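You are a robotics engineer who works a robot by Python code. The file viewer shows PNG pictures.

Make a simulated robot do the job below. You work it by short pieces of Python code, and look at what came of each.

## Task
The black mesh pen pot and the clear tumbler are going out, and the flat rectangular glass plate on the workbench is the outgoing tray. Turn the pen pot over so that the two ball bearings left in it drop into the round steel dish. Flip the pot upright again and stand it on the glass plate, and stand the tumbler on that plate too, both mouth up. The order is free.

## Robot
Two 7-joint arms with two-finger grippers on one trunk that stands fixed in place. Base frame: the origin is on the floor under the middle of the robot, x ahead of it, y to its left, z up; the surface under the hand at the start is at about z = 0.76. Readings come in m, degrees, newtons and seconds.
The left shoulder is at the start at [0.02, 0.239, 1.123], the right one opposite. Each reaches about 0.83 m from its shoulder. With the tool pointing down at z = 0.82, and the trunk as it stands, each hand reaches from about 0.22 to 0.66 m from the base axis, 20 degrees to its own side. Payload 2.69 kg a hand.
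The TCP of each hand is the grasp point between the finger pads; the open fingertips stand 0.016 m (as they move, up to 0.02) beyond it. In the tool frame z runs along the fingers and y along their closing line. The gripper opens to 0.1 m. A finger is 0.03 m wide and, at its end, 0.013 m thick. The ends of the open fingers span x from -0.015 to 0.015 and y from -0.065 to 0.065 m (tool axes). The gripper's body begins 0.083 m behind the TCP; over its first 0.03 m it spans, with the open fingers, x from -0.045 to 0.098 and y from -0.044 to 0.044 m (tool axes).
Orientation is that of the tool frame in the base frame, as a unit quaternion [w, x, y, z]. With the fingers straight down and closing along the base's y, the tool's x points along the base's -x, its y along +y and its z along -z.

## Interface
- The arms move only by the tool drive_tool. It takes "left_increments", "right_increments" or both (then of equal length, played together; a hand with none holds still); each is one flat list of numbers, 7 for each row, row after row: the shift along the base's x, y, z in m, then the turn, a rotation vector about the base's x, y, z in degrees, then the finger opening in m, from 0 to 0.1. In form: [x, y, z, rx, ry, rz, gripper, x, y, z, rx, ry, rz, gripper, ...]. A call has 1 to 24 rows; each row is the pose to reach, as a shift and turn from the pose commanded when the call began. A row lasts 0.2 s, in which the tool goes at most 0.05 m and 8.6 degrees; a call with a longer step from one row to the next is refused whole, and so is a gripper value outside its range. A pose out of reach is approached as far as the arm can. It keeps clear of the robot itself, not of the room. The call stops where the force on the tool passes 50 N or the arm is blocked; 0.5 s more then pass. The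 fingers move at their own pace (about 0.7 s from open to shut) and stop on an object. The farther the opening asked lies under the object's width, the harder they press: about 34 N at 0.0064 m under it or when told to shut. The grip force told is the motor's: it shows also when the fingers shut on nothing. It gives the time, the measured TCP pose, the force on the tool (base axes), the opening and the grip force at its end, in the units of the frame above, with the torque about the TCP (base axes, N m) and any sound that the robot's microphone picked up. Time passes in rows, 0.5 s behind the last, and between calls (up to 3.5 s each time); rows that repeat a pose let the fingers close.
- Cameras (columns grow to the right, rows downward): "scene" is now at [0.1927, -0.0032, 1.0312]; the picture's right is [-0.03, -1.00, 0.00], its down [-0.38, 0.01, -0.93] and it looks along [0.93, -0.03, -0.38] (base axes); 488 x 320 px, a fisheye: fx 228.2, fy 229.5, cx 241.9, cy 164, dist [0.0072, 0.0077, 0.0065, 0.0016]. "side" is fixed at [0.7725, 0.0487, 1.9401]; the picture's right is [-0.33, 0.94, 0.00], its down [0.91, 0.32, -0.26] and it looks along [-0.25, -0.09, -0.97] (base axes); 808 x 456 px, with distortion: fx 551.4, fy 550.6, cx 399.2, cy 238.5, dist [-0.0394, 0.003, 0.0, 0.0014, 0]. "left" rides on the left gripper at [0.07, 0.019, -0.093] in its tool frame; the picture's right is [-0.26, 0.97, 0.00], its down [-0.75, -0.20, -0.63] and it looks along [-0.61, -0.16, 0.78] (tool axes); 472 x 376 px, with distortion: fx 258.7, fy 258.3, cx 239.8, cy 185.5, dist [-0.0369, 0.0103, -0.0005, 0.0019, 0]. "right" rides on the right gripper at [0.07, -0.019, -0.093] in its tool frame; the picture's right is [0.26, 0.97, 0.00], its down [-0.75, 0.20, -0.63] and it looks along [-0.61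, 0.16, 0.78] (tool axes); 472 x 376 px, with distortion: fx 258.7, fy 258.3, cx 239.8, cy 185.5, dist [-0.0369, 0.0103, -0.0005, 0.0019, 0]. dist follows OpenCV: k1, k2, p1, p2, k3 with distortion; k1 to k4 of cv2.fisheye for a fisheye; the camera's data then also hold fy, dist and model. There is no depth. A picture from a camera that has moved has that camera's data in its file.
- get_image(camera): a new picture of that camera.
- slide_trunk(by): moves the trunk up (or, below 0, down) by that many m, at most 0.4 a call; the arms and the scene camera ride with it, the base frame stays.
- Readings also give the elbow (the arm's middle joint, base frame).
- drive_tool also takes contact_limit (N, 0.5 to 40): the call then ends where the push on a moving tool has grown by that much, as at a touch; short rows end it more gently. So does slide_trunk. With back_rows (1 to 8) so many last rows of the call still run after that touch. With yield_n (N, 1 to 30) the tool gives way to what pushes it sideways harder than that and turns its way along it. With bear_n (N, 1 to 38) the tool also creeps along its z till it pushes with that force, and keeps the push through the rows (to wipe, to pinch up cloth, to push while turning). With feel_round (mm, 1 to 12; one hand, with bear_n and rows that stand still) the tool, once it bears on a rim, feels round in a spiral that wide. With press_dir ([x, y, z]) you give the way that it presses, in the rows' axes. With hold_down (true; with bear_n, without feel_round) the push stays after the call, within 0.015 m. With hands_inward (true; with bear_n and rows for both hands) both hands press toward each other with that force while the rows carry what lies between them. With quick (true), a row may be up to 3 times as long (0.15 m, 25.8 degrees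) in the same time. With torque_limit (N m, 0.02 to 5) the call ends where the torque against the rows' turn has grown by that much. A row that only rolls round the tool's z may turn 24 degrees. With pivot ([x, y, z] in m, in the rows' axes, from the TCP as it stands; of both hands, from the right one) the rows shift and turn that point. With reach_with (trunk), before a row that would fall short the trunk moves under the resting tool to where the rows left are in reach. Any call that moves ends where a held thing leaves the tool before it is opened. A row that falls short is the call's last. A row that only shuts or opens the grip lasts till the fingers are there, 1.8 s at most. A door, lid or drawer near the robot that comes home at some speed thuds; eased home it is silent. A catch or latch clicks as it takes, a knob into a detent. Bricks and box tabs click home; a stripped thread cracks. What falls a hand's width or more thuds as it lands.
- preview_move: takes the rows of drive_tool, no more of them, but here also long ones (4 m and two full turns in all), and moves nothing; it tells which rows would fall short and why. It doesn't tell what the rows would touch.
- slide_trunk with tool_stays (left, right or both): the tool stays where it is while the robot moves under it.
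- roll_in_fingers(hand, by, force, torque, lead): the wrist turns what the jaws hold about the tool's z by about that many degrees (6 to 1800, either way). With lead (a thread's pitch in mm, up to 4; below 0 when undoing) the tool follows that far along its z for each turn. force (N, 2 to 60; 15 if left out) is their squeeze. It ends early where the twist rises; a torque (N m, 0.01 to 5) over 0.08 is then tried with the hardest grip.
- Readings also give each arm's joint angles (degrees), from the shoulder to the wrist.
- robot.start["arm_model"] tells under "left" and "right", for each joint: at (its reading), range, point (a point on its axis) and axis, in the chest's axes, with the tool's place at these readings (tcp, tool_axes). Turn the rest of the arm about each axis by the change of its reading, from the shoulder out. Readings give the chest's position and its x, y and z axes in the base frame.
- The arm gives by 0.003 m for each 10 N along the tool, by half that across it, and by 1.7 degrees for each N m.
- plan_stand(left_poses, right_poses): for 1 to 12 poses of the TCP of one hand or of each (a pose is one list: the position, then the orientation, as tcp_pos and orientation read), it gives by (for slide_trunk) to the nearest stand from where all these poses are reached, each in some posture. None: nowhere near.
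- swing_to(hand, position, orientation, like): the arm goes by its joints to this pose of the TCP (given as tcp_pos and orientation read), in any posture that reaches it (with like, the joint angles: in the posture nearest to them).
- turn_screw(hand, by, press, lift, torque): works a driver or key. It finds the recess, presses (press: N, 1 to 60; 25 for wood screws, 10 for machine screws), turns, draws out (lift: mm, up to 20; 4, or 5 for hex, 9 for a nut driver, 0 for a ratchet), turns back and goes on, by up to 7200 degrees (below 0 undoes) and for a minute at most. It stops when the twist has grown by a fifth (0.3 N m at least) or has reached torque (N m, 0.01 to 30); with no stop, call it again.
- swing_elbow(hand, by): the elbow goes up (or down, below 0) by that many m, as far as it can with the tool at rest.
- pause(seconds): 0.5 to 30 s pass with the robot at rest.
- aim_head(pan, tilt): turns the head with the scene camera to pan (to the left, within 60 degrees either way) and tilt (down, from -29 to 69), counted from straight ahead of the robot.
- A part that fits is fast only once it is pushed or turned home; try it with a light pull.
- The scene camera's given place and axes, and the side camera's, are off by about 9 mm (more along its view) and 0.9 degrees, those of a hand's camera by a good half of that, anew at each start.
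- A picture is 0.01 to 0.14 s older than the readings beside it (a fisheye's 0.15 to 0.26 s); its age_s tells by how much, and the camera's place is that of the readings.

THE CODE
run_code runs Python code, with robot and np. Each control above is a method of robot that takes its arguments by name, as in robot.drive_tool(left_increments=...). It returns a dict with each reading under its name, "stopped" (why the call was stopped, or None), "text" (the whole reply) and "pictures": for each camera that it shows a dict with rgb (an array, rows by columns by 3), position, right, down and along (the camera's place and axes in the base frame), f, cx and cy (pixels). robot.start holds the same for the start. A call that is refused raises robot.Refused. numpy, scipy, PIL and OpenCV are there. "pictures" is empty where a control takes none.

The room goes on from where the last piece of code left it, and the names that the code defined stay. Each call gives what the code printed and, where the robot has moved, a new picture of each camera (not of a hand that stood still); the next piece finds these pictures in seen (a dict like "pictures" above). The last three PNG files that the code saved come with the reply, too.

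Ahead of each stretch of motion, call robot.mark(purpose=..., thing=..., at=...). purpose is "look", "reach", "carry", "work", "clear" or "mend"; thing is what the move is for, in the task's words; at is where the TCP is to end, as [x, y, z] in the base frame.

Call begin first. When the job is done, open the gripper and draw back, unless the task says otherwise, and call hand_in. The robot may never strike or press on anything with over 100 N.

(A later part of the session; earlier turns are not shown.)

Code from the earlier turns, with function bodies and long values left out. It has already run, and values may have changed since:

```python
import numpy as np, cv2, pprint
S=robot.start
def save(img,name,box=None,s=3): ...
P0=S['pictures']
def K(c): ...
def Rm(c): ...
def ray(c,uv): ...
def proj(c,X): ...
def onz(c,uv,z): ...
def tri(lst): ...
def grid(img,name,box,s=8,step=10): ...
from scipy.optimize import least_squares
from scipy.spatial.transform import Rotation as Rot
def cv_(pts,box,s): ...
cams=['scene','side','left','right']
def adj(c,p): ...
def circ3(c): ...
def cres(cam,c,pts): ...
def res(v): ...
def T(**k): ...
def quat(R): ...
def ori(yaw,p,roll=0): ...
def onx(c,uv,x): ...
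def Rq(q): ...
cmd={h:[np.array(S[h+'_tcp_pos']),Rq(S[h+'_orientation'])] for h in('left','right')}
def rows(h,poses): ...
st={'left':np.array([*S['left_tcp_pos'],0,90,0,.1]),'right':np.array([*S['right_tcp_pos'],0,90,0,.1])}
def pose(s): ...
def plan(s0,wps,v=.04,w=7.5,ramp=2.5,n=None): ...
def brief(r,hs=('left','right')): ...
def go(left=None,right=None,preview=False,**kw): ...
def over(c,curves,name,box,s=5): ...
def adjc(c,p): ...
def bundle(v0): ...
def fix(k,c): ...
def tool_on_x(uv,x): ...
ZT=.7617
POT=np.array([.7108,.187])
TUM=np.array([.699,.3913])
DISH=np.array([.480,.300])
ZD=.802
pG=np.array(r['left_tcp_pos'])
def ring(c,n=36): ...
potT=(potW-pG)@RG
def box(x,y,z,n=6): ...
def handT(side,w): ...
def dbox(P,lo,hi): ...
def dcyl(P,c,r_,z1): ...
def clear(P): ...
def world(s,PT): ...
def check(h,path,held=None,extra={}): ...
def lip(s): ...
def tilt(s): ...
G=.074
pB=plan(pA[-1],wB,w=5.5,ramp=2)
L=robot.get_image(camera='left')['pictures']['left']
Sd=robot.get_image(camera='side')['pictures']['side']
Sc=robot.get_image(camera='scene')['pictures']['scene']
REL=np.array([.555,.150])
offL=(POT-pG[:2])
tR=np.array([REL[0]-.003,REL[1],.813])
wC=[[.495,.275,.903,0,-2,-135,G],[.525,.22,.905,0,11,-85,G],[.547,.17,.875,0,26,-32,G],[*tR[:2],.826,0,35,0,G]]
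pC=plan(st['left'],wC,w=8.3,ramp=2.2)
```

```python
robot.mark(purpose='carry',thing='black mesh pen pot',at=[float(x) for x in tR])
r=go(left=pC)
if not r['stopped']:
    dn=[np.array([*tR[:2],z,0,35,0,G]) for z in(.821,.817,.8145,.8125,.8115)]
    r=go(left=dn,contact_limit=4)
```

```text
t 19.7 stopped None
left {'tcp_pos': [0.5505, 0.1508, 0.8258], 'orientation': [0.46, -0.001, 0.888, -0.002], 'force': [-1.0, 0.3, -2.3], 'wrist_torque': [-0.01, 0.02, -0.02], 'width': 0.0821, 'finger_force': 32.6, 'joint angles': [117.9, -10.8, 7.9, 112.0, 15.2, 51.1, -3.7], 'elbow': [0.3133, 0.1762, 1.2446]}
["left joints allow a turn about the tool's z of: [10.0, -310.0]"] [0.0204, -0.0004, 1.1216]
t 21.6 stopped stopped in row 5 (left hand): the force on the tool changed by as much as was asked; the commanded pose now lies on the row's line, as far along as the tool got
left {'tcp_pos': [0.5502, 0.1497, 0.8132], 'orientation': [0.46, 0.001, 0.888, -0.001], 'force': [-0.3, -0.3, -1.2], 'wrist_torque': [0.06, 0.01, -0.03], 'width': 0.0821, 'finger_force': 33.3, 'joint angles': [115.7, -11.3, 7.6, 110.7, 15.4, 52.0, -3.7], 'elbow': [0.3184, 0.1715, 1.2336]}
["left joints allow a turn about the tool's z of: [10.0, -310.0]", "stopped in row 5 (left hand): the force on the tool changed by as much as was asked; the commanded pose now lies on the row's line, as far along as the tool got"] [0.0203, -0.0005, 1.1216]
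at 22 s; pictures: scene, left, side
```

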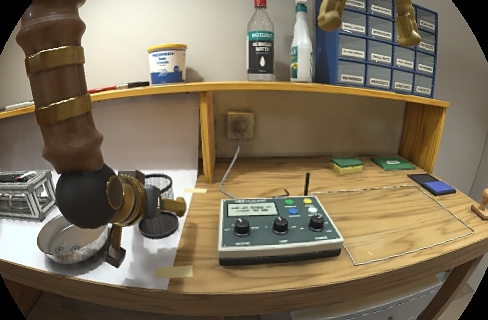

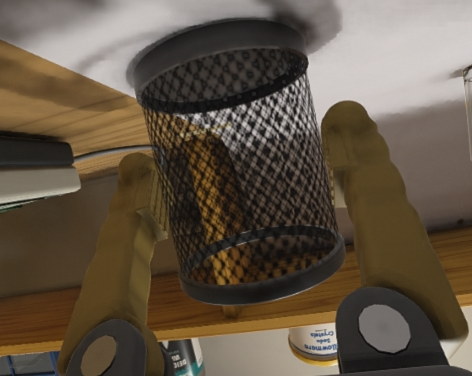

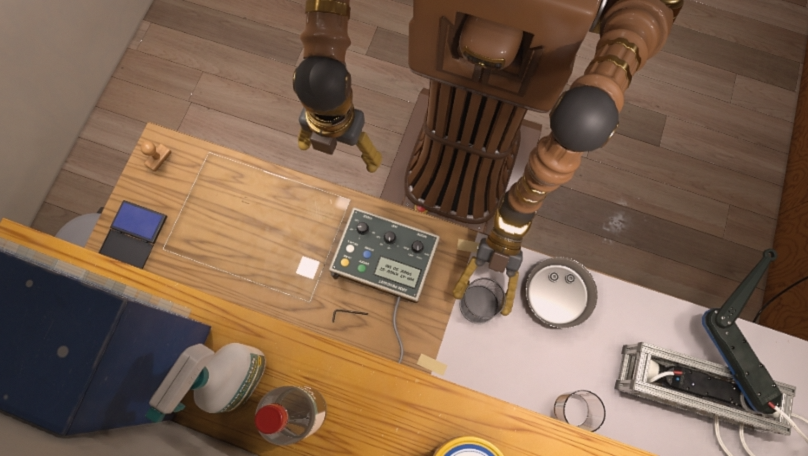

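```python
from scipy.spatial import cKDTree
st['left'][:3]=[.552,.150,.8132];cmd['left'][0]=st['left'][:3].copy()
POT2=np.array([.5502,.1497])+offL
def S_(p,yaw,pit,g,roll=0): return np.array([*p,yaw,pit,roll,g],float)
def grasp(xy,z,yaw,h0=.003): return np.array([xy[0]-h0*np.cos(np.radians(yaw)),xy[1]-h0*np.sin(np.radians(yaw)),z])
def back(p,yaw,pit,d): return np.array(p)-d*ori(yaw,pit)[:,2]
YL,PL=8,36; YR,PR=25,38
GT=grasp(TUM,.814,YL); GR=grasp(POT2,.814,YR,.004)
o=st['left'].copy();o[6]=.1
pl=[o,o]+plan(o,[S_(back(o[:3],0,40,.06),0,35,.1),S_((.490,.175,.895),0,36,.1),S_((.53,.29,.905),4,36,.1),S_(back(GT,YL,PL,.085),YL,PL,.1)],v=.035)
pr=plan(st['right'],[S_((.455,-.02,.99),13,60,.1),S_(back(GR,YR,PR,.085),YR,PR,.1)],v=.038,w=7)
k=5;pr=[st['right'].copy()]*k+pr
print(len(pl),len(pr))
ex={'pot':(POT2,.041,.859),'tum':(TUM,.04,.855)}
check('left',pl[4:],extra=ex);check('right',pr,extra=ex);check('left',[S_(GT,YL,PL,.1)]);check('right',[S_(GR,YR,PR,.1)])
def gap(pl,pr):
    n=max(len(pl),len(pr));o=[]
    for i in range(n):
        a=pl[min(i,len(pl)-1)];b=pr[min(i,len(pr)-1)]
        o.append(cKDTree(world(a,handT('left',.1))).query(world(b,handT('right',.1)))[0].min())
    print('gap',np.round(o,2))
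gap(pl,pr);go(left=pl,right=pr,preview=True)
```

```text
15 18
{'hand_dish': 0.031, 'hand_frame': 0.006, 'hand_pot': 0.016, 'hand_tum': 0.031}
{'hand_dish': 0.057, 'hand_pend': 0.051, 'hand_pot': 0.029}
{'hand_table': 0.022, 'hand_dish': 0.018, 'hand_frame': 0.013}
{'hand_table': 0.026, 'hand_dish': 0.024, 'hand_pend': 0.024}
gap [0.25 0.25 0.25 0.25 0.24 0.23 0.23 0.23 0.23 0.23 0.23 0.22 0.21 0.19
 0.18 0.15 0.14 0.13]
18 every row is in reach
at 22 s; pictures: scene, side
```

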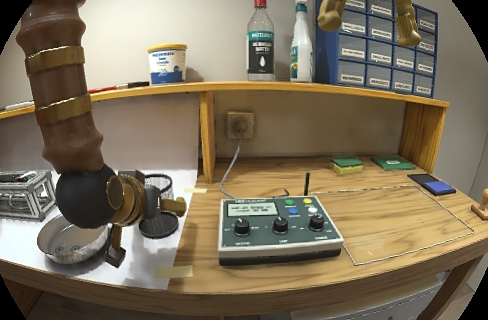

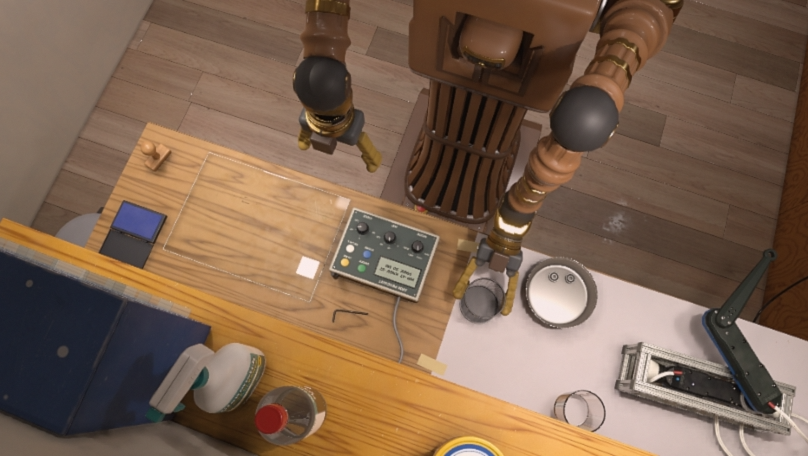

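```python
for YL,PL in[(14,40),(16,40),(18,42),(20,42)]:
    GT=grasp(TUM,.816,YL,.004)
    print(YL,PL,end=' ');check('left',[S_(back(GT,YL,PL,d),YL,PL,.1) for d in np.linspace(0,.085,9)])
```

```text
14 40 {'hand_table': 0.029, 'hand_dish': 0.018, 'hand_frame': 0.011}
16 40 {'hand_table': 0.029, 'hand_dish': 0.016, 'hand_frame': 0.013}
18 42 {'hand_table': 0.029, 'hand_dish': 0.019, 'hand_frame': 0.015}
20 42 {'hand_table': 0.029, 'hand_dish': 0.019, 'hand_frame': 0.016}
at 22 s; pictures: none, as the robot has not moved
```

```python
YL,PL=18,40;GT=grasp(TUM,.818,YL,.004)
pl=[o,o]+plan(o,[S_(back(o[:3],0,40,.06),0,35,.1),S_((.490,.175,.895),2,36,.1),S_((.535,.28,.908),10,38,.1),S_(back(GT,YL,PL,.08)+[0,0,.008],YL,PL,.1)],v=.032)
check('left',pl[4:],extra=ex);gap(pl,pr);t=go(left=pl,right=pr,preview=True)
assert 'every row' in t['text']
robot.mark(purpose='clear',thing='black mesh pen pot',at=[float(x) for x in pl[6][:3]])
# release and first draw-back, then on to the two grasps
r=go(left=[o,o]+plan(o,[S_(back(o[:3],0,40,.065),0,35,.1)],v=.025,ramp=1.5))
```

```text
{'hand_dish': 0.029, 'hand_frame': 0.017, 'hand_pot': 0.015, 'hand_tum': 0.033}
gap [0.25 0.25 0.25 0.25 0.24 0.23 0.22 0.21 0.2  0.2  0.19 0.18 0.17 0.16
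 0.15 0.13 0.12 0.12]
18 every row is in reach
t 23.7 stopped None
left {'tcp_pos': [0.4986, 0.1497, 0.8551], 'orientation': [0.46, 0.001, 0.888, -0.001], 'force': [-0.1, 0.5, -0.4], 'wrist_torque': [0.01, 0.03, -0.02], 'width': 0.0996, 'finger_force': 0.2, 'joint angles': [124.4, -8.7, 12.4, 125.2, 17.3, 58.2, -5.8], 'elbow': [0.2987, 0.1864, 1.276]}
["left joints allow a turn about the tool's z of: [20.0, -310.0]"] [0.0203, -0.0006, 1.1211]
at 24 s; pictures: scene, left, side
```

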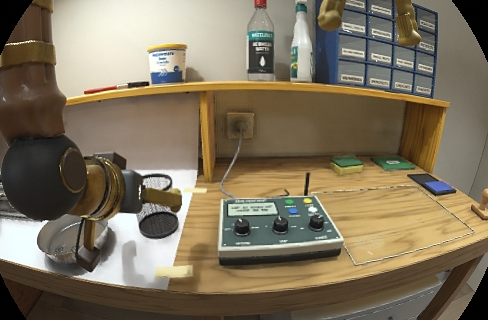

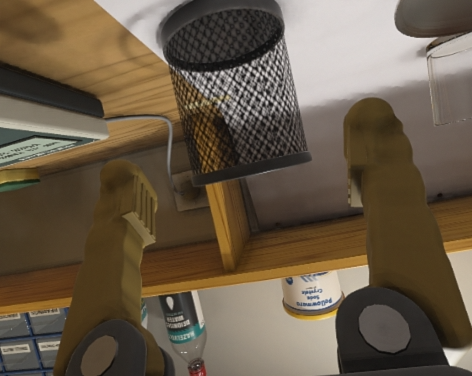

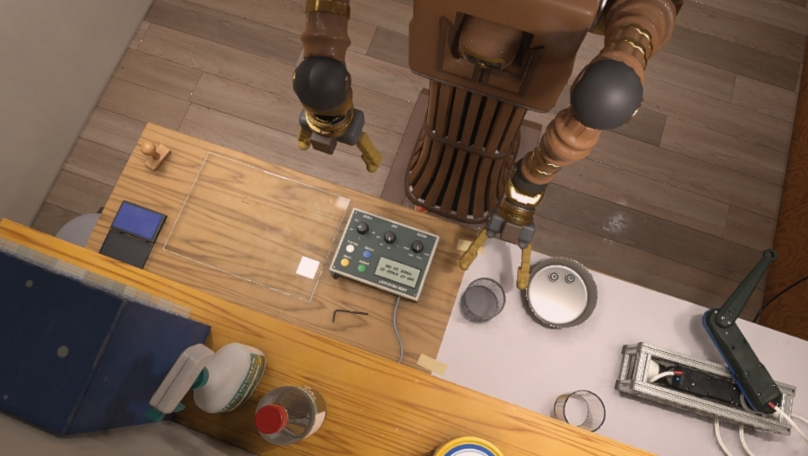

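```python
pl=plan(st['left'],[S_((.488,.18,.895),2,36,.1),S_((.535,.28,.908),10,38,.1),S_(back(GT,YL,PL,.08)+[0,0,.008],YL,PL,.1)],v=.03)
pr=plan(st['right'],[S_((.455,-.02,.99),13,60,.1),S_(back(GR,YR,PR,.085),YR,PR,.1)],v=.036,w=7)
check('left',pl,extra=ex);gap(pl,pr);t=go(left=pl,right=pr,preview=True)
assert 'every row' in t['text']
robot.mark(purpose='reach',thing='black mesh pen pot (right hand) and clear tumbler (left hand)',at=[float(x) for x in GR])
r=go(left=pl,right=pr)
P4={k:robot.get_image(camera=k)['pictures'][k] for k in cams}
over(fix('left',P4['left']),[circ3([*TUM,.852,.0386]),circ3([*TUM,ZT,.0342])],'a.png',(130,0,370,230),5)
over(fix('right',P4['right']),[circ3([*POT2,.855,.04]),circ3([*POT2,ZT,.0393])],'b.png',(130,0,370,230),5)
```

```text
{'hand_dish': 0.036, 'hand_frame': 0.017, 'hand_pot': 0.016, 'hand_tum': 0.033}
gap [0.23 0.21 0.19 0.18 0.17 0.16 0.15 0.14 0.13 0.13 0.12 0.12 0.12]
13 every row is in reach
t 28.9 stopped None
left {'tcp_pos': [0.6353, 0.37, 0.8763], 'orientation': [0.417, -0.141, 0.896, 0.066], 'force': [-0.7, -0.2, 0.1], 'wrist_torque': [0.01, 0.03, 0.01], 'width': 0.0996, 'finger_force': 0.0, 'joint angles': [122.1, 9.0, -5.5, 93.7, 14.2, 23.4, -8.2], 'elbow': [0.3064, 0.2926, 1.2672]}
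right {'tcp_pos': [0.4891, 0.1207, 0.8634], 'orientation': [0.43, -0.193, 0.877, 0.094], 'force': [-0.4, -0.5, -0.2], 'wrist_torque': [0.0, 0.0, -0.03], 'width': 0.1001, 'finger_force': 0.0, 'joint angles': [109.5, -10.6, 47.4, 101.0, -146.9, -52.6, 124.9], 'elbow': [0.3231, -0.1542, 1.2104]}
["left joints allow a turn about the tool's z of: [130.0, -300.0]", "right joints allow a turn about the tool's z of: [100.0, -20.0]"] [0.0204, -0.0005, 1.1218]
at 29 s; pictures: scene, right, left, side, a.png, b.png
```

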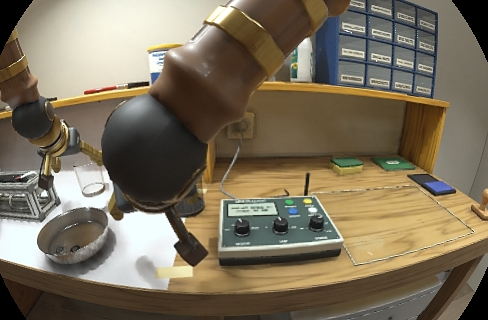

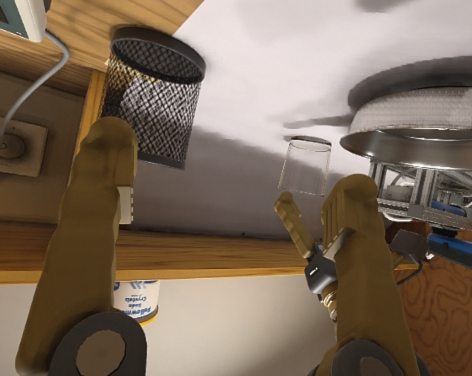

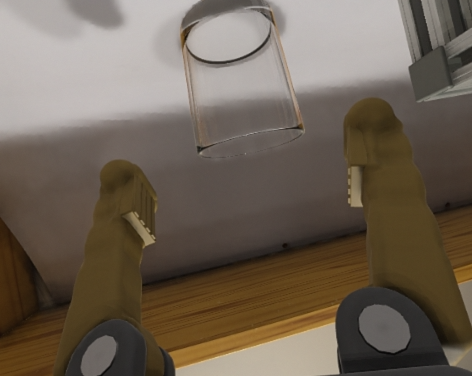

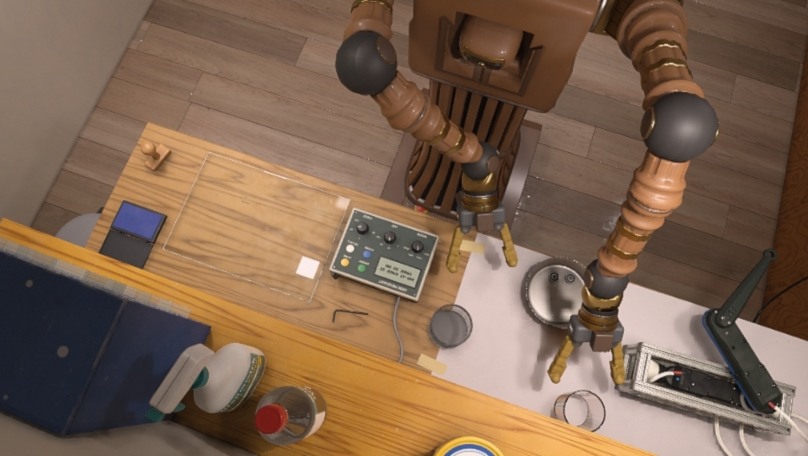

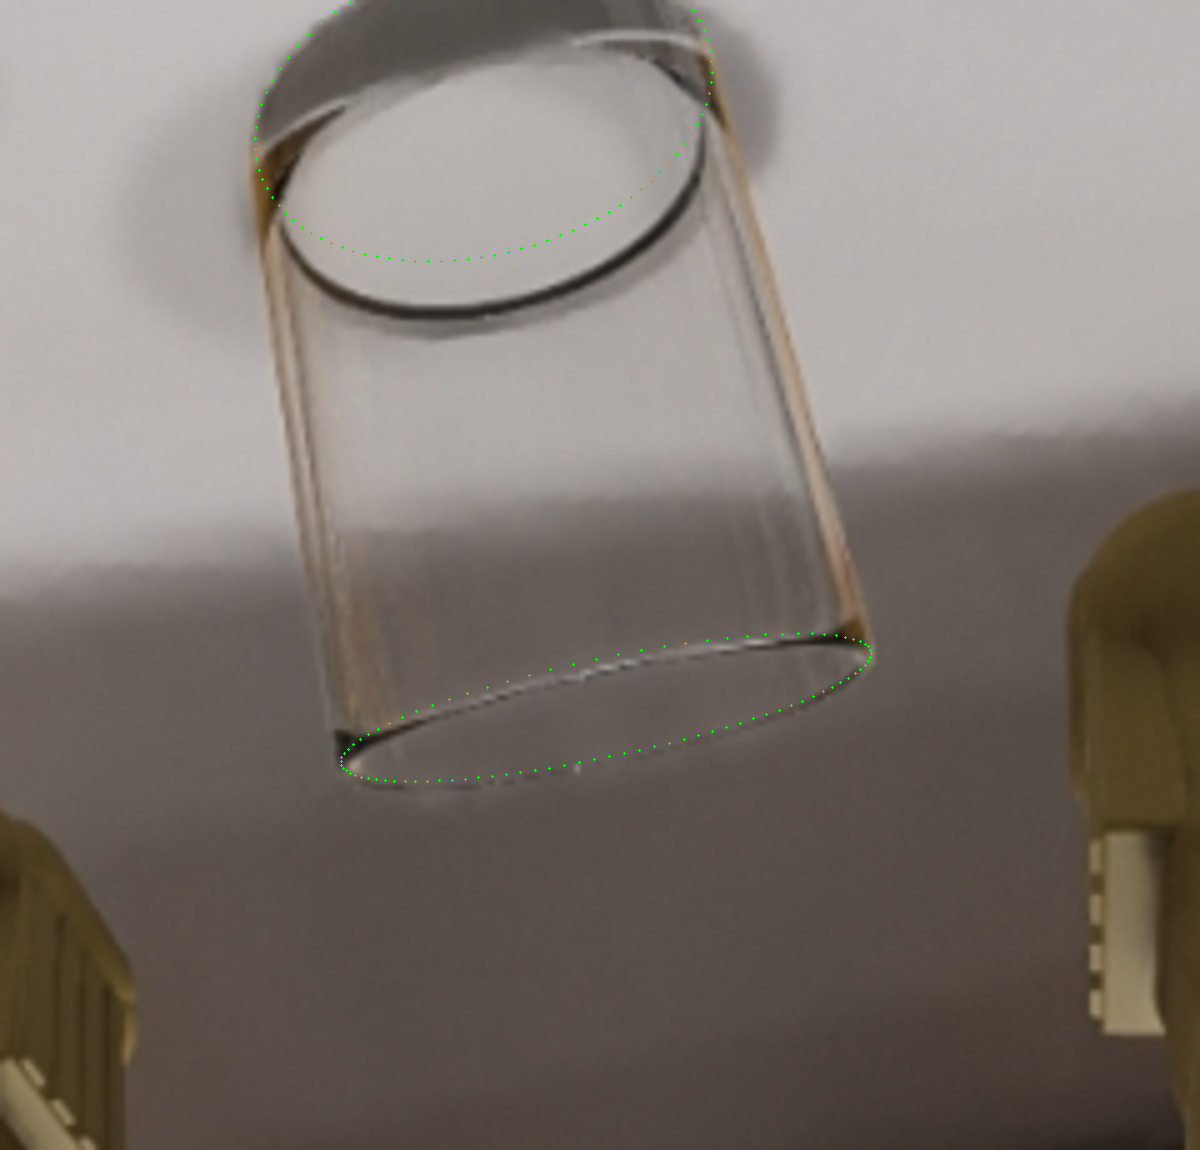

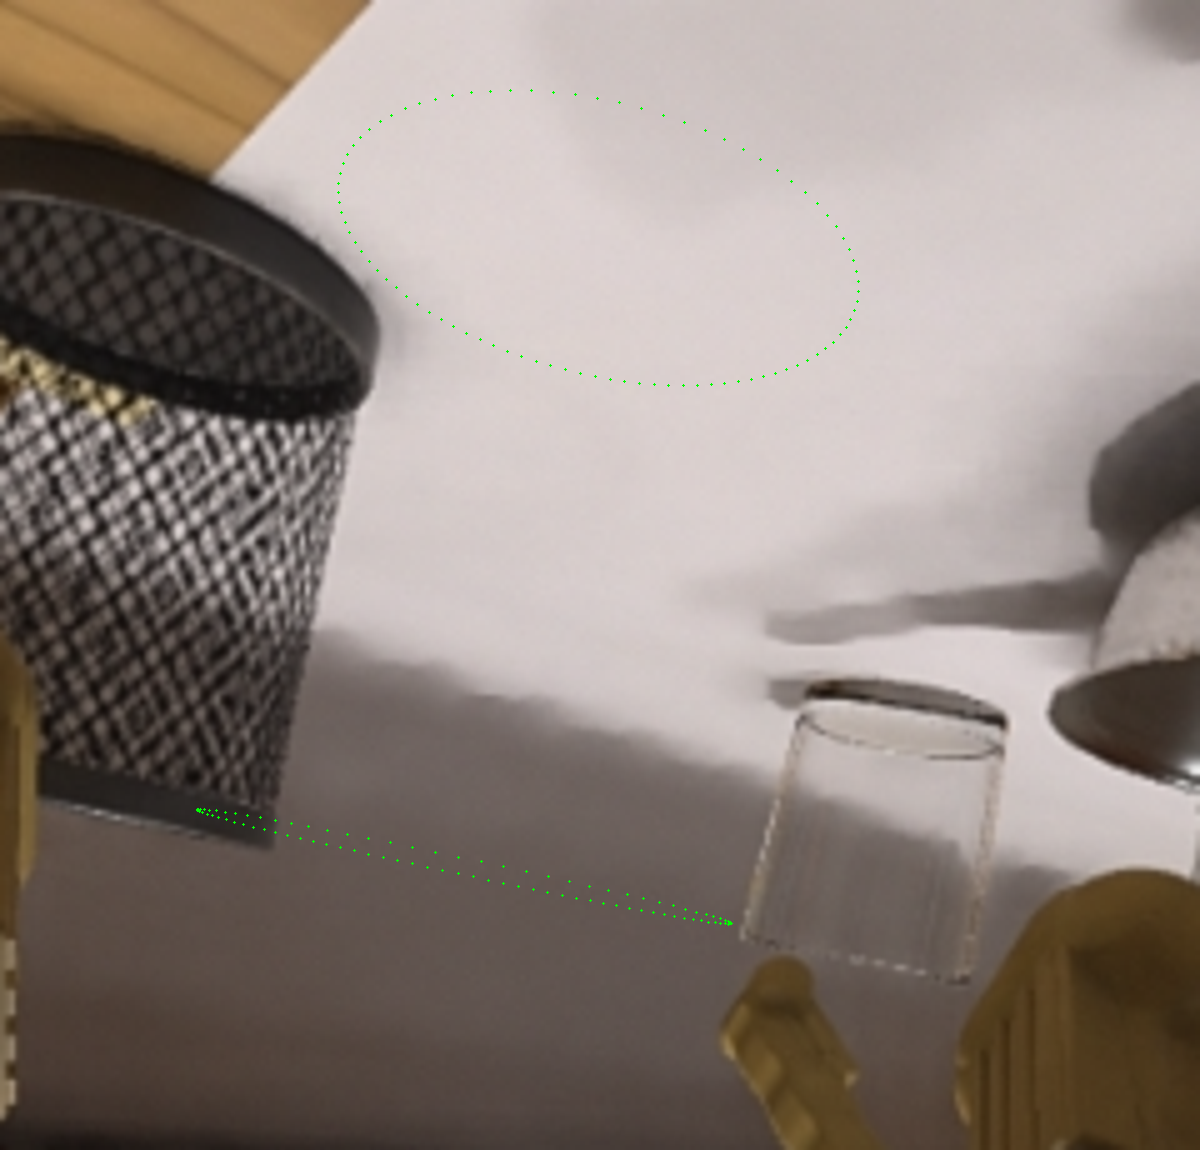

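```python
print(r['text'])
Sd=fix('side',P4['side'])
over(Sd,[circ3([*DISH,ZD,.0745]),circ3([*TUM,.852,.0386]),circ3([*POT2,.855,.04])],'a.png',(320,190,680,440),4)
grid(P4['right']['rgb'],'b.png',(80,10,230,190),7)
a=P0['side']['rgb'].astype(float);b=P4['side']['rgb'].astype(float)
d=np.clip(np.abs(a-b*a.mean()/b.mean()).max(2)*4,0,255).astype(np.uint8);save(d,'c.png',s=2)
```

```text
time: 28.9
left_tcp_pos: [0.6353, 0.37, 0.8763]
left_orientation: [0.417, -0.141, 0.896, 0.066]
left_force: [-0.7, -0.2, 0.1]
left_wrist_torque: [0.01, 0.03, 0.01]
left_width: 0.0996
left_finger_force: 0.0
left_joint angles: [122.1, 9.0, -5.5, 93.7, 14.2, 23.4, -8.2]
left_elbow: [0.3064, 0.2926, 1.2672]
right_tcp_pos: [0.4891, 0.1207, 0.8634]
right_orientation: [0.43, -0.193, 0.877, 0.094]
right_force: [-0.4, -0.5, -0.2]
right_wrist_torque: [0.0, 0.0, -0.03]
right_width: 0.1001
right_finger_force: 0.0
right_joint angles: [109.5, -10.6, 47.4, 101.0, -146.9, -52.6, 124.9]
right_elbow: [0.3231, -0.1542, 1.2104]
left joints allow a turn about the tool's z of: [130.0, -300.0]
right joints allow a turn about the tool's z of: [100.0, -20.0]
trunk travel left (down, up): [-0.349, 0.341]
chest position: [0.0204, -0.0005, 1.1218]
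chest axes: [[0.9998, 0.0, -0.0174], [0.0, 1.0, -0.0001], [0.0174, 0.0001, 0.9998]]
head pan, tilt: [-1.7, 21.1]
at 29 s; pictures: a.png, b.png, c.png
```

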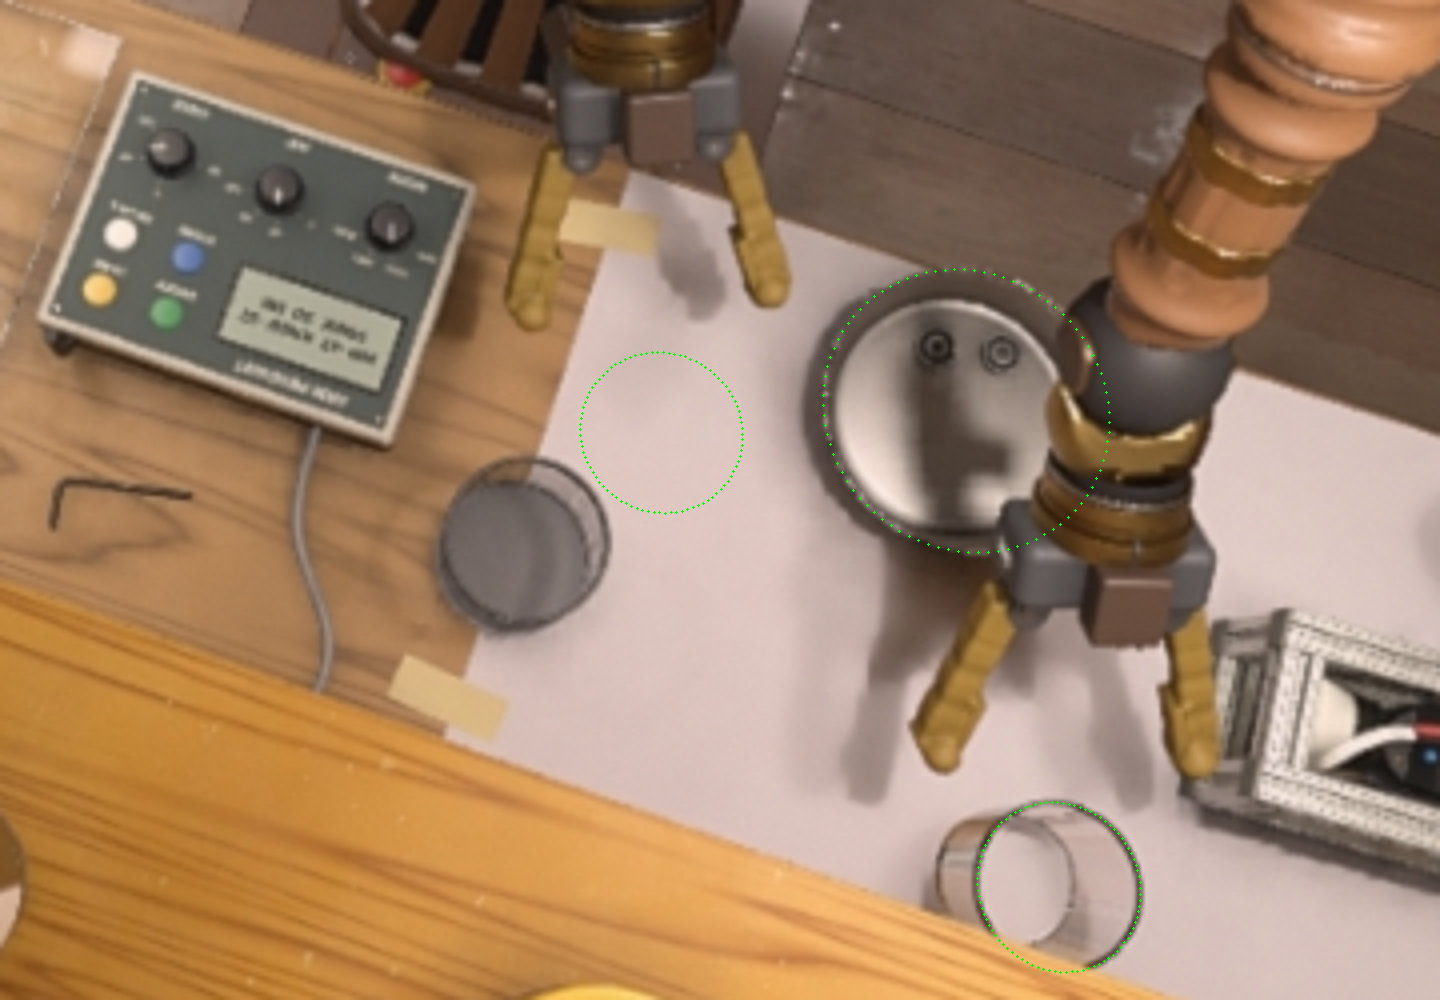

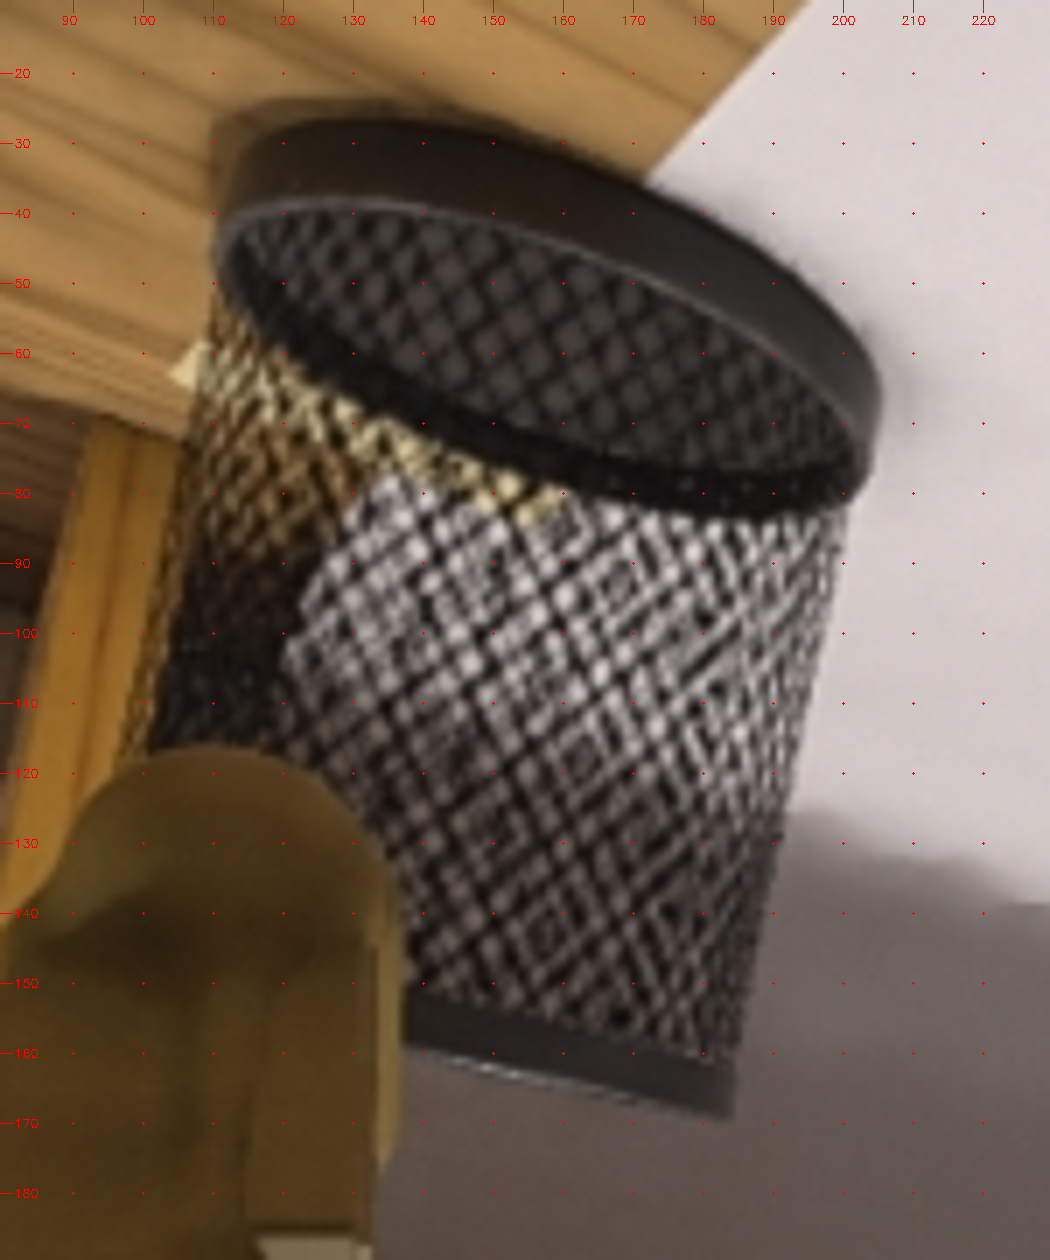

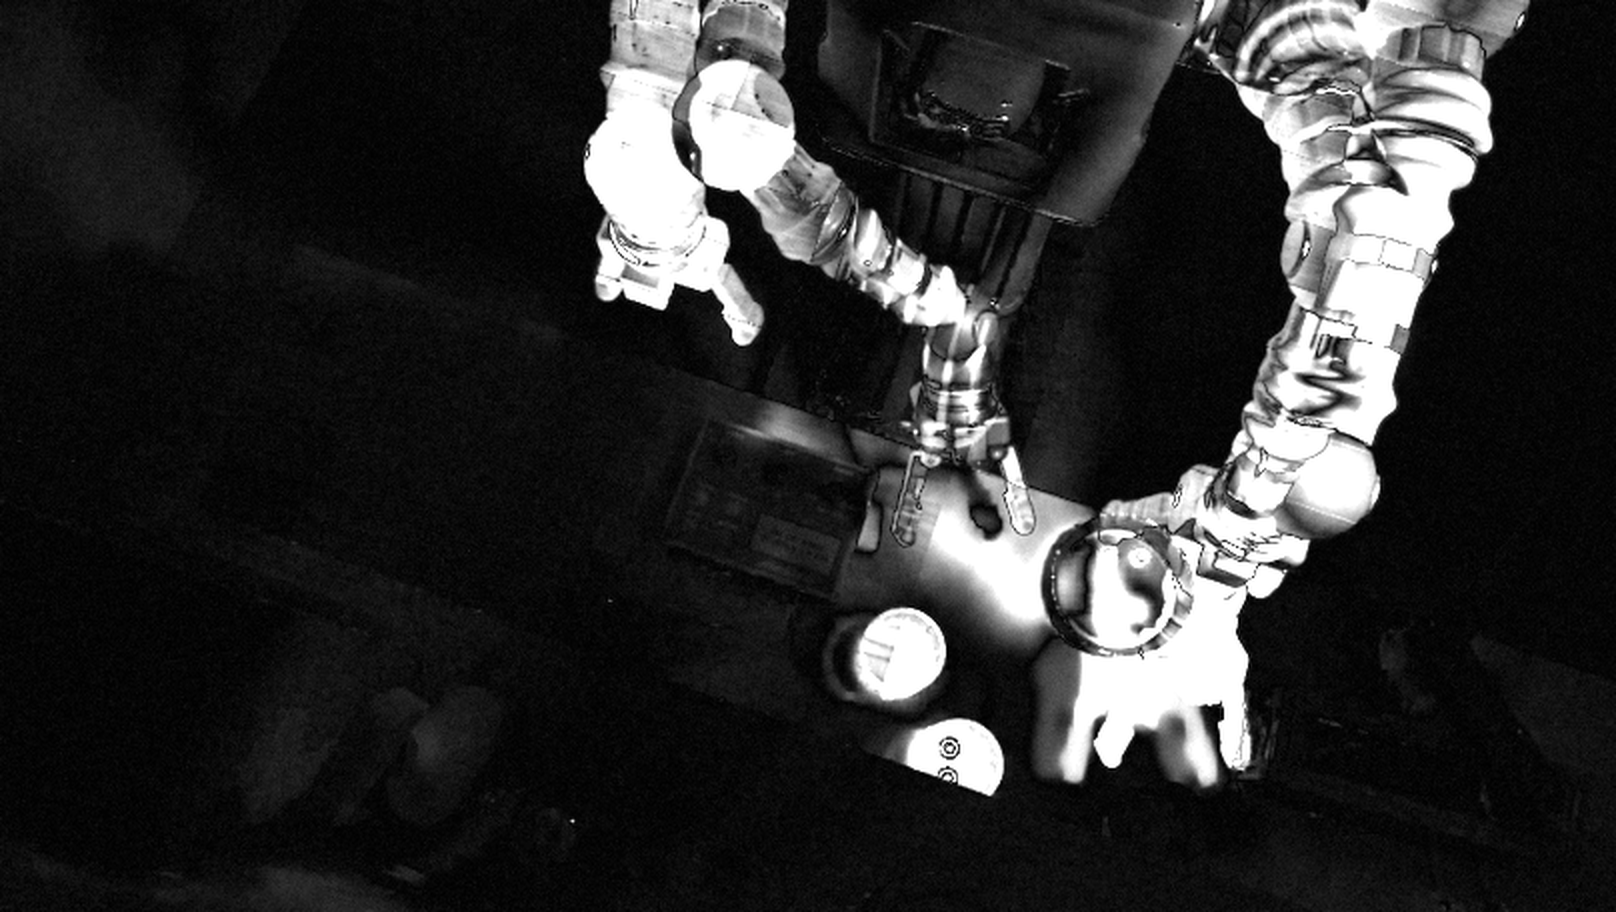

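```python
R4=fix('right',P4['right'])
sp=cv_([(530,459),(585,485),(608,540),(590,595),(535,620),(470,598),(447,540),(470,482)],(320,190),4)
rp=cv_([(250,150),(310,124),(400,118),(520,135),(650,187),(770,255),(850,325)],(80,10),7)
f1=least_squares(lambda x:cres(Sd,[*x,.855,.0395],sp),[.63,.1]);f2=least_squares(lambda x:cres(R4,[*x,ZT,.0393],rp),[.63,.1])
print(f1.x,f1.fun.round(1),f2.x,f2.fun.round(1))
POT3=f1.x.copy()
over(R4,[circ3([*POT3,.855,.04]),circ3([*POT3,ZT,.0393]),circ3([*TUM,.852,.0386]),circ3([*TUM,ZT,.0342])],'a.png',(80,10,360,210),5)
AM=S['arm_model']
def fk(h,q,rd):
    m=AM[h];R=np.eye(3);t=np.zeros(3);pts=[];ax=[]
    for i in range(7):
        a=np.array(m['axis'][i]);a/=np.linalg.norm(a);p=np.array(m['point'][i])
        pts.append(R@p+t);ax.append(R@a)
        Ri=Rot.from_rotvec(a*np.radians(q[i]-m['at'][i])).as_matrix();t=t+R@(p-Ri@p);R=R@Ri
    Rc=np.array(rd['chest axes']).T;pc=np.array(rd['chest position'])
    return Rc@(R@np.array(m['tcp'])+t)+pc,Rc@R@np.array(m['tool_axes']).T,np.array(pts)@Rc.T+pc,np.array(ax)@Rc.T
rd=r
for h in('left','right'):
    p,R,pts,ax=fk(h,rd[h+'_joint angles'],rd);print(p,rd[h+'_tcp_pos'],np.degrees(Rot.from_matrix(R@Rq(rd[h+'_orientation']).T).magnitude()),pts[3])
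print(fk('right',S['right_joint angles'],S)[0])
```

```text
[0.6277 0.1031] [ 0.1 -0.1 -0.1  0.2 -0.4  0.3 -0.2 -0. ] [0.6264 0.1033] [ 0.3 -0.5 -0.1  0.6 -0.  -0.1  0. ]
[0.6206 0.3697 0.888 ] [0.6353, 0.37, 0.8763] 1.0684632355687143 [0.3061 0.2915 1.2662]
[0.4752 0.12   0.8721] [0.4891, 0.1207, 0.8634] 0.9458876321137649 [ 0.3227 -0.1586  1.2078]
[ 0.4325 -0.1715  1.1182]
at 29 s; pictures: a.png
```

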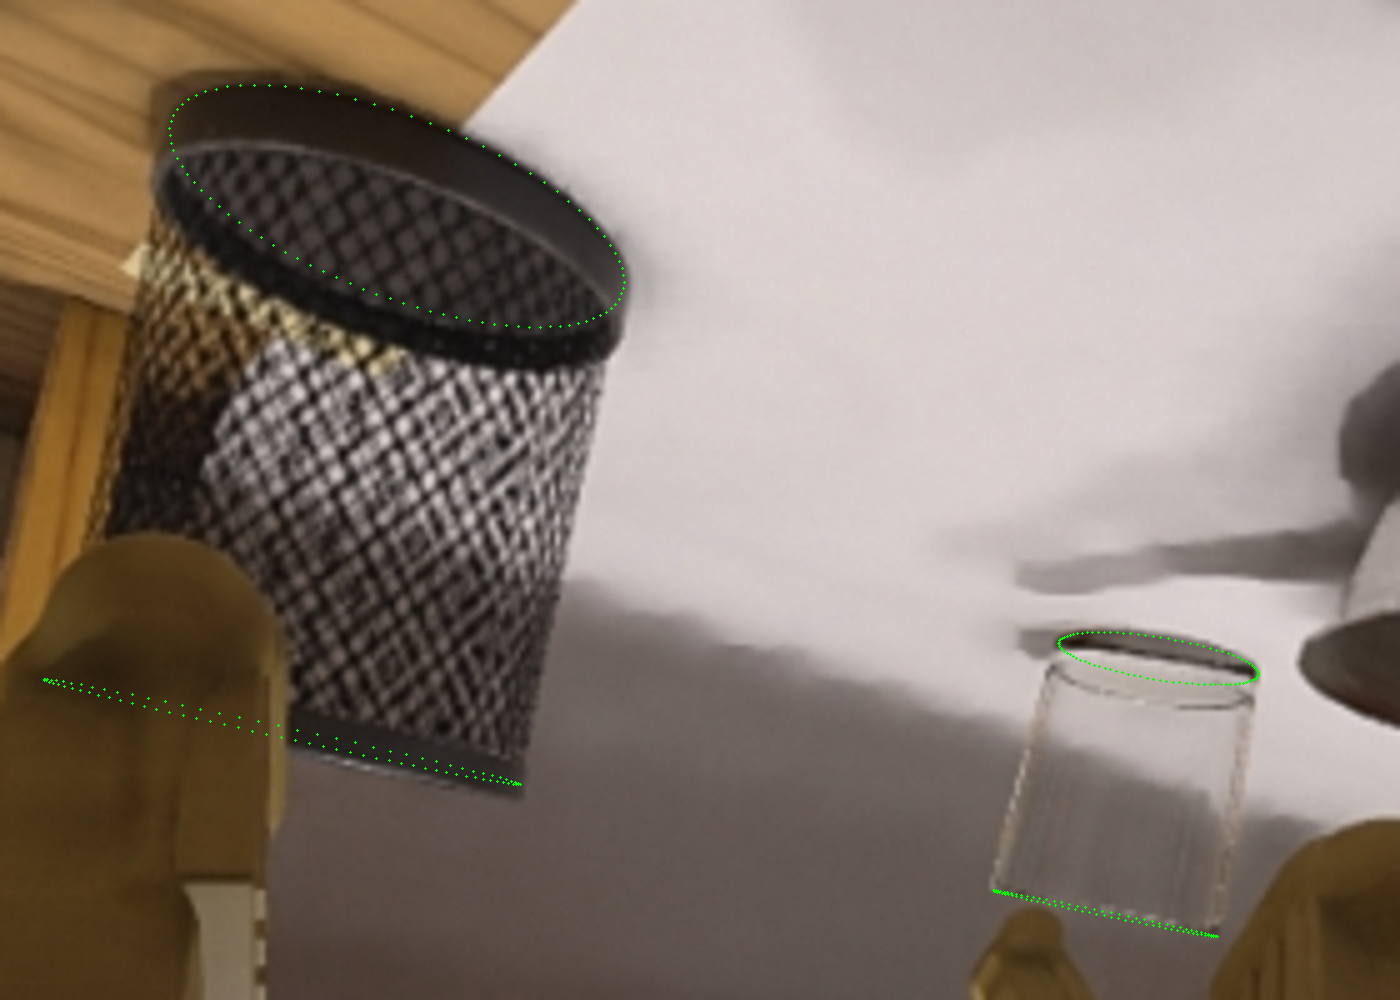

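```python
POT3=np.array([.627,.1032])
def sim(h,path,rd,show=True,q0=None):
    q=np.array(rd[h+'_joint angles'] if q0 is None else q0,float)
    p,R,_,_=fk(h,rd[h+'_joint angles'],rd);off=np.array(rd[h+'_tcp_pos'])-p;out=[]
    for s in path:
        pt,Rt,_=pose(s)
        for it in range(30):
            p,R,pts,ax=fk(h,q,rd)
            e=np.r_[pt-off-p,.2*Rot.from_matrix(Rt@R.T).as_rotvec()]
            if np.linalg.norm(e)<2e-4:break
            J=np.vstack([np.cross(ax,p-pts).T,.2*ax.T]);q=q+np.degrees(.7*J.T@np.linalg.solve(J@J.T+1e-5*np.eye(6),e))
        out.append(q.copy())
    out=np.array(out)
    if show: print(out.round(0)[::2],out[-1].round(0),'max step',np.abs(np.diff(out,axis=0)).max(0).round(0))
    return out
ex={'tum':(TUM,.04,.855)}
for Y,Pp in[(5,38),(8,40),(10,42)]:
    g=grasp(POT3,.816,Y,.004);check('right',[S_(back(g,Y,Pp,d),Y,Pp,.1) for d in(0,.03,.06,.08)])
YR,PR=5,38;GR=grasp(POT3,.815,YR,.004)
prA=plan(st['right'],[S_(back(GR,YR,PR,.08),YR,PR,.1),S_(GR,YR,PR,.1)],v=.02,w=5,ramp=2)
check('right',prA[:-5],extra={'pot':(POT3,.041,.859)})
qa=sim('right',prA,rd)
PP=np.array([.55,-.44]);YP=-35
gp=grasp(PP,.835,YP,.004)
prB=plan(prA[-1],[S_([GR[0]-.012,GR[1],.865],YR,PR,G),S_([.585,.03,.925],-3,PR,G),S_([.56,-.17,.945],-20,PR,G),S_([.548,-.38,.91],-33,PR,G),S_(gp,YP,PR,G)],v=.038)
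qb=sim('right',prB,rd,q0=qa[-1])
potTR=(np.vstack([ring([*POT3,z,.0405]) for z in np.linspace(ZT,.858,8)])-GR)@ori(YR,PR)
check('right',prB,potTR);print(len(prA),len(prB))
go(right=prA[1::2]+[prA[-1]]+prB[1::2]+[prB[-1]],preview=True)
plA=plan(st['left'],[S_(GT,YL,PL,.1)],v=.02,ramp=2);sim('left',plA,rd);check('left',plA)
```

```text
{'hand_table': 0.028, 'hand_pend': 0.014}
{'hand_table': 0.029, 'hand_pend': 0.015}
{'hand_table': 0.029, 'hand_pend': 0.011}
{'hand_dish': 0.057, 'hand_pend': 0.036, 'hand_pot': 0.023}
[[ 110.  -10.   48.  100. -144.  -52.  124.]
 [ 109.  -12.   48.   95. -137.  -55.  124.]
 [ 107.  -14.   47.   87. -130.  -57.  122.]
 [ 104.  -15.   46.   78. -128.  -53.  117.]
 [  98.  -16.   43.   68. -128.  -49.  113.]
 [  94.  -18.   42.   61. -128.  -46.  110.]] [  94.  -18.   42.   61. -128.  -46.  110.] max step [3. 1. 1. 5. 4. 2. 3.]
[[  96.  -17.   43.   63. -127.  -47.  110.]
 [ 106.  -14.   47.   74. -123.  -51.  111.]
 [ 114.   -7.   48.   89. -122.  -57.  117.]
 [ 119.    1.   46.  100. -123.  -61.  123.]
 [ 122.    9.   42.  108. -124.  -63.  127.]
 [ 125.   17.   37.  113. -127.  -64.  129.]
 [ 127.   26.   32.  116. -131.  -63.  129.]
 [ 128.   33.   25.  116. -135.  -61.  129.]
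 [ 126.   40.   20.  112. -142.  -57.  129.]
 [ 118.   43.   19.  107. -150.  -55.  133.]] [ 117.   43.   19.  106. -151.  -54.  134.] max step [6. 4. 3. 8. 5. 3. 3.]
{'hand_table': 0.038, 'hand_pend': 0.023, 'obj_table': 0.011, 'obj_pend': 0.04, 'obj_ant': 0.043}
11 20
17 every row is in reach
[[121.   9.  -6.  91.  15.  21.  -8.]
 [114.   9.  -6.  82.  15.  18.  -9.]
 [107.   9.  -6.  71.  16.  14.  -9.]] [106.   9.  -6.  69.  16.  13.  -8.] max step [4. 0. 0. 6. 0. 2. 0.]
{'hand_table': 0.031, 'hand_dish': 0.017, 'hand_frame': 0.015}
at 29 s; pictures: scene, side
```

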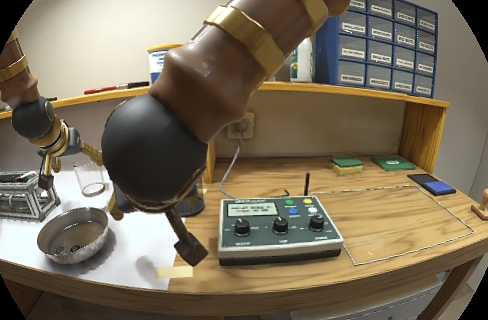

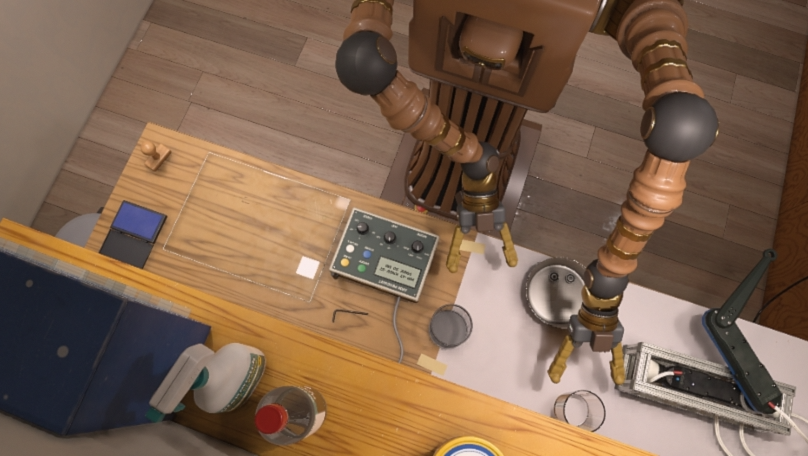

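```python
for h in('left','right'):
    st[h][:3]=rd[h+'_tcp_pos'];cmd[h][0]=st[h][:3].copy()
prA=plan(st['right'],[S_(back(GR,YR,PR,.08),YR,PR,.1),S_(GR,YR,PR,.1)],v=.02,w=5,ramp=2)
plA=plan(st['left'],[S_(GT,YL,PL,.1)],n=len(prA),ramp=3)
gr=S_(GR,YR,PR,G);GTM=.073;gl=S_(GT,YL,PL,GTM)
t=go(left=plA,right=prA,preview=True);assert 'every row' in t['text']
robot.mark(purpose='reach',thing='black mesh pen pot (right hand) and clear tumbler (left hand)',at=[float(x) for x in GR])
r=go(left=plA+[plA[-1],gl,gl],right=prA+[prA[-1],gr,gr]);rd=r
```

```text
11 every row is in reach
t 32.8 stopped None
left {'tcp_pos': [0.6932, 0.3894, 0.8205], 'orientation': [0.417, -0.141, 0.896, 0.066], 'force': [1.5, -0.6, 1.3], 'wrist_torque': [0.06, 0.0, -0.02], 'width': 0.0806, 'finger_force': 33.5, 'joint angles': [107.0, 9.9, -5.2, 70.1, 15.2, 14.5, -8.6], 'elbow': [0.3312, 0.298, 1.1828]}
right {'tcp_pos': [0.6215, 0.1009, 0.8165], 'orientation': [0.438, -0.041, 0.898, 0.017], 'force': [0.2, 0.8, 0.7], 'wrist_torque': [-0.01, 0.0, 0.04], 'width': 0.0817, 'finger_force': 33.0, 'joint angles': [94.6, -16.7, 44.4, 62.6, -130.0, -48.4, 110.2], 'elbow': [0.3218, -0.1288, 1.1206]}
["left joints allow a turn about the tool's z of: [230.0, -310.0]", "right joints allow a turn about the tool's z of: [90.0, -30.0]"] [0.0192, -0.0002, 1.1184]
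at 33 s; pictures: scene, right, left, side
```

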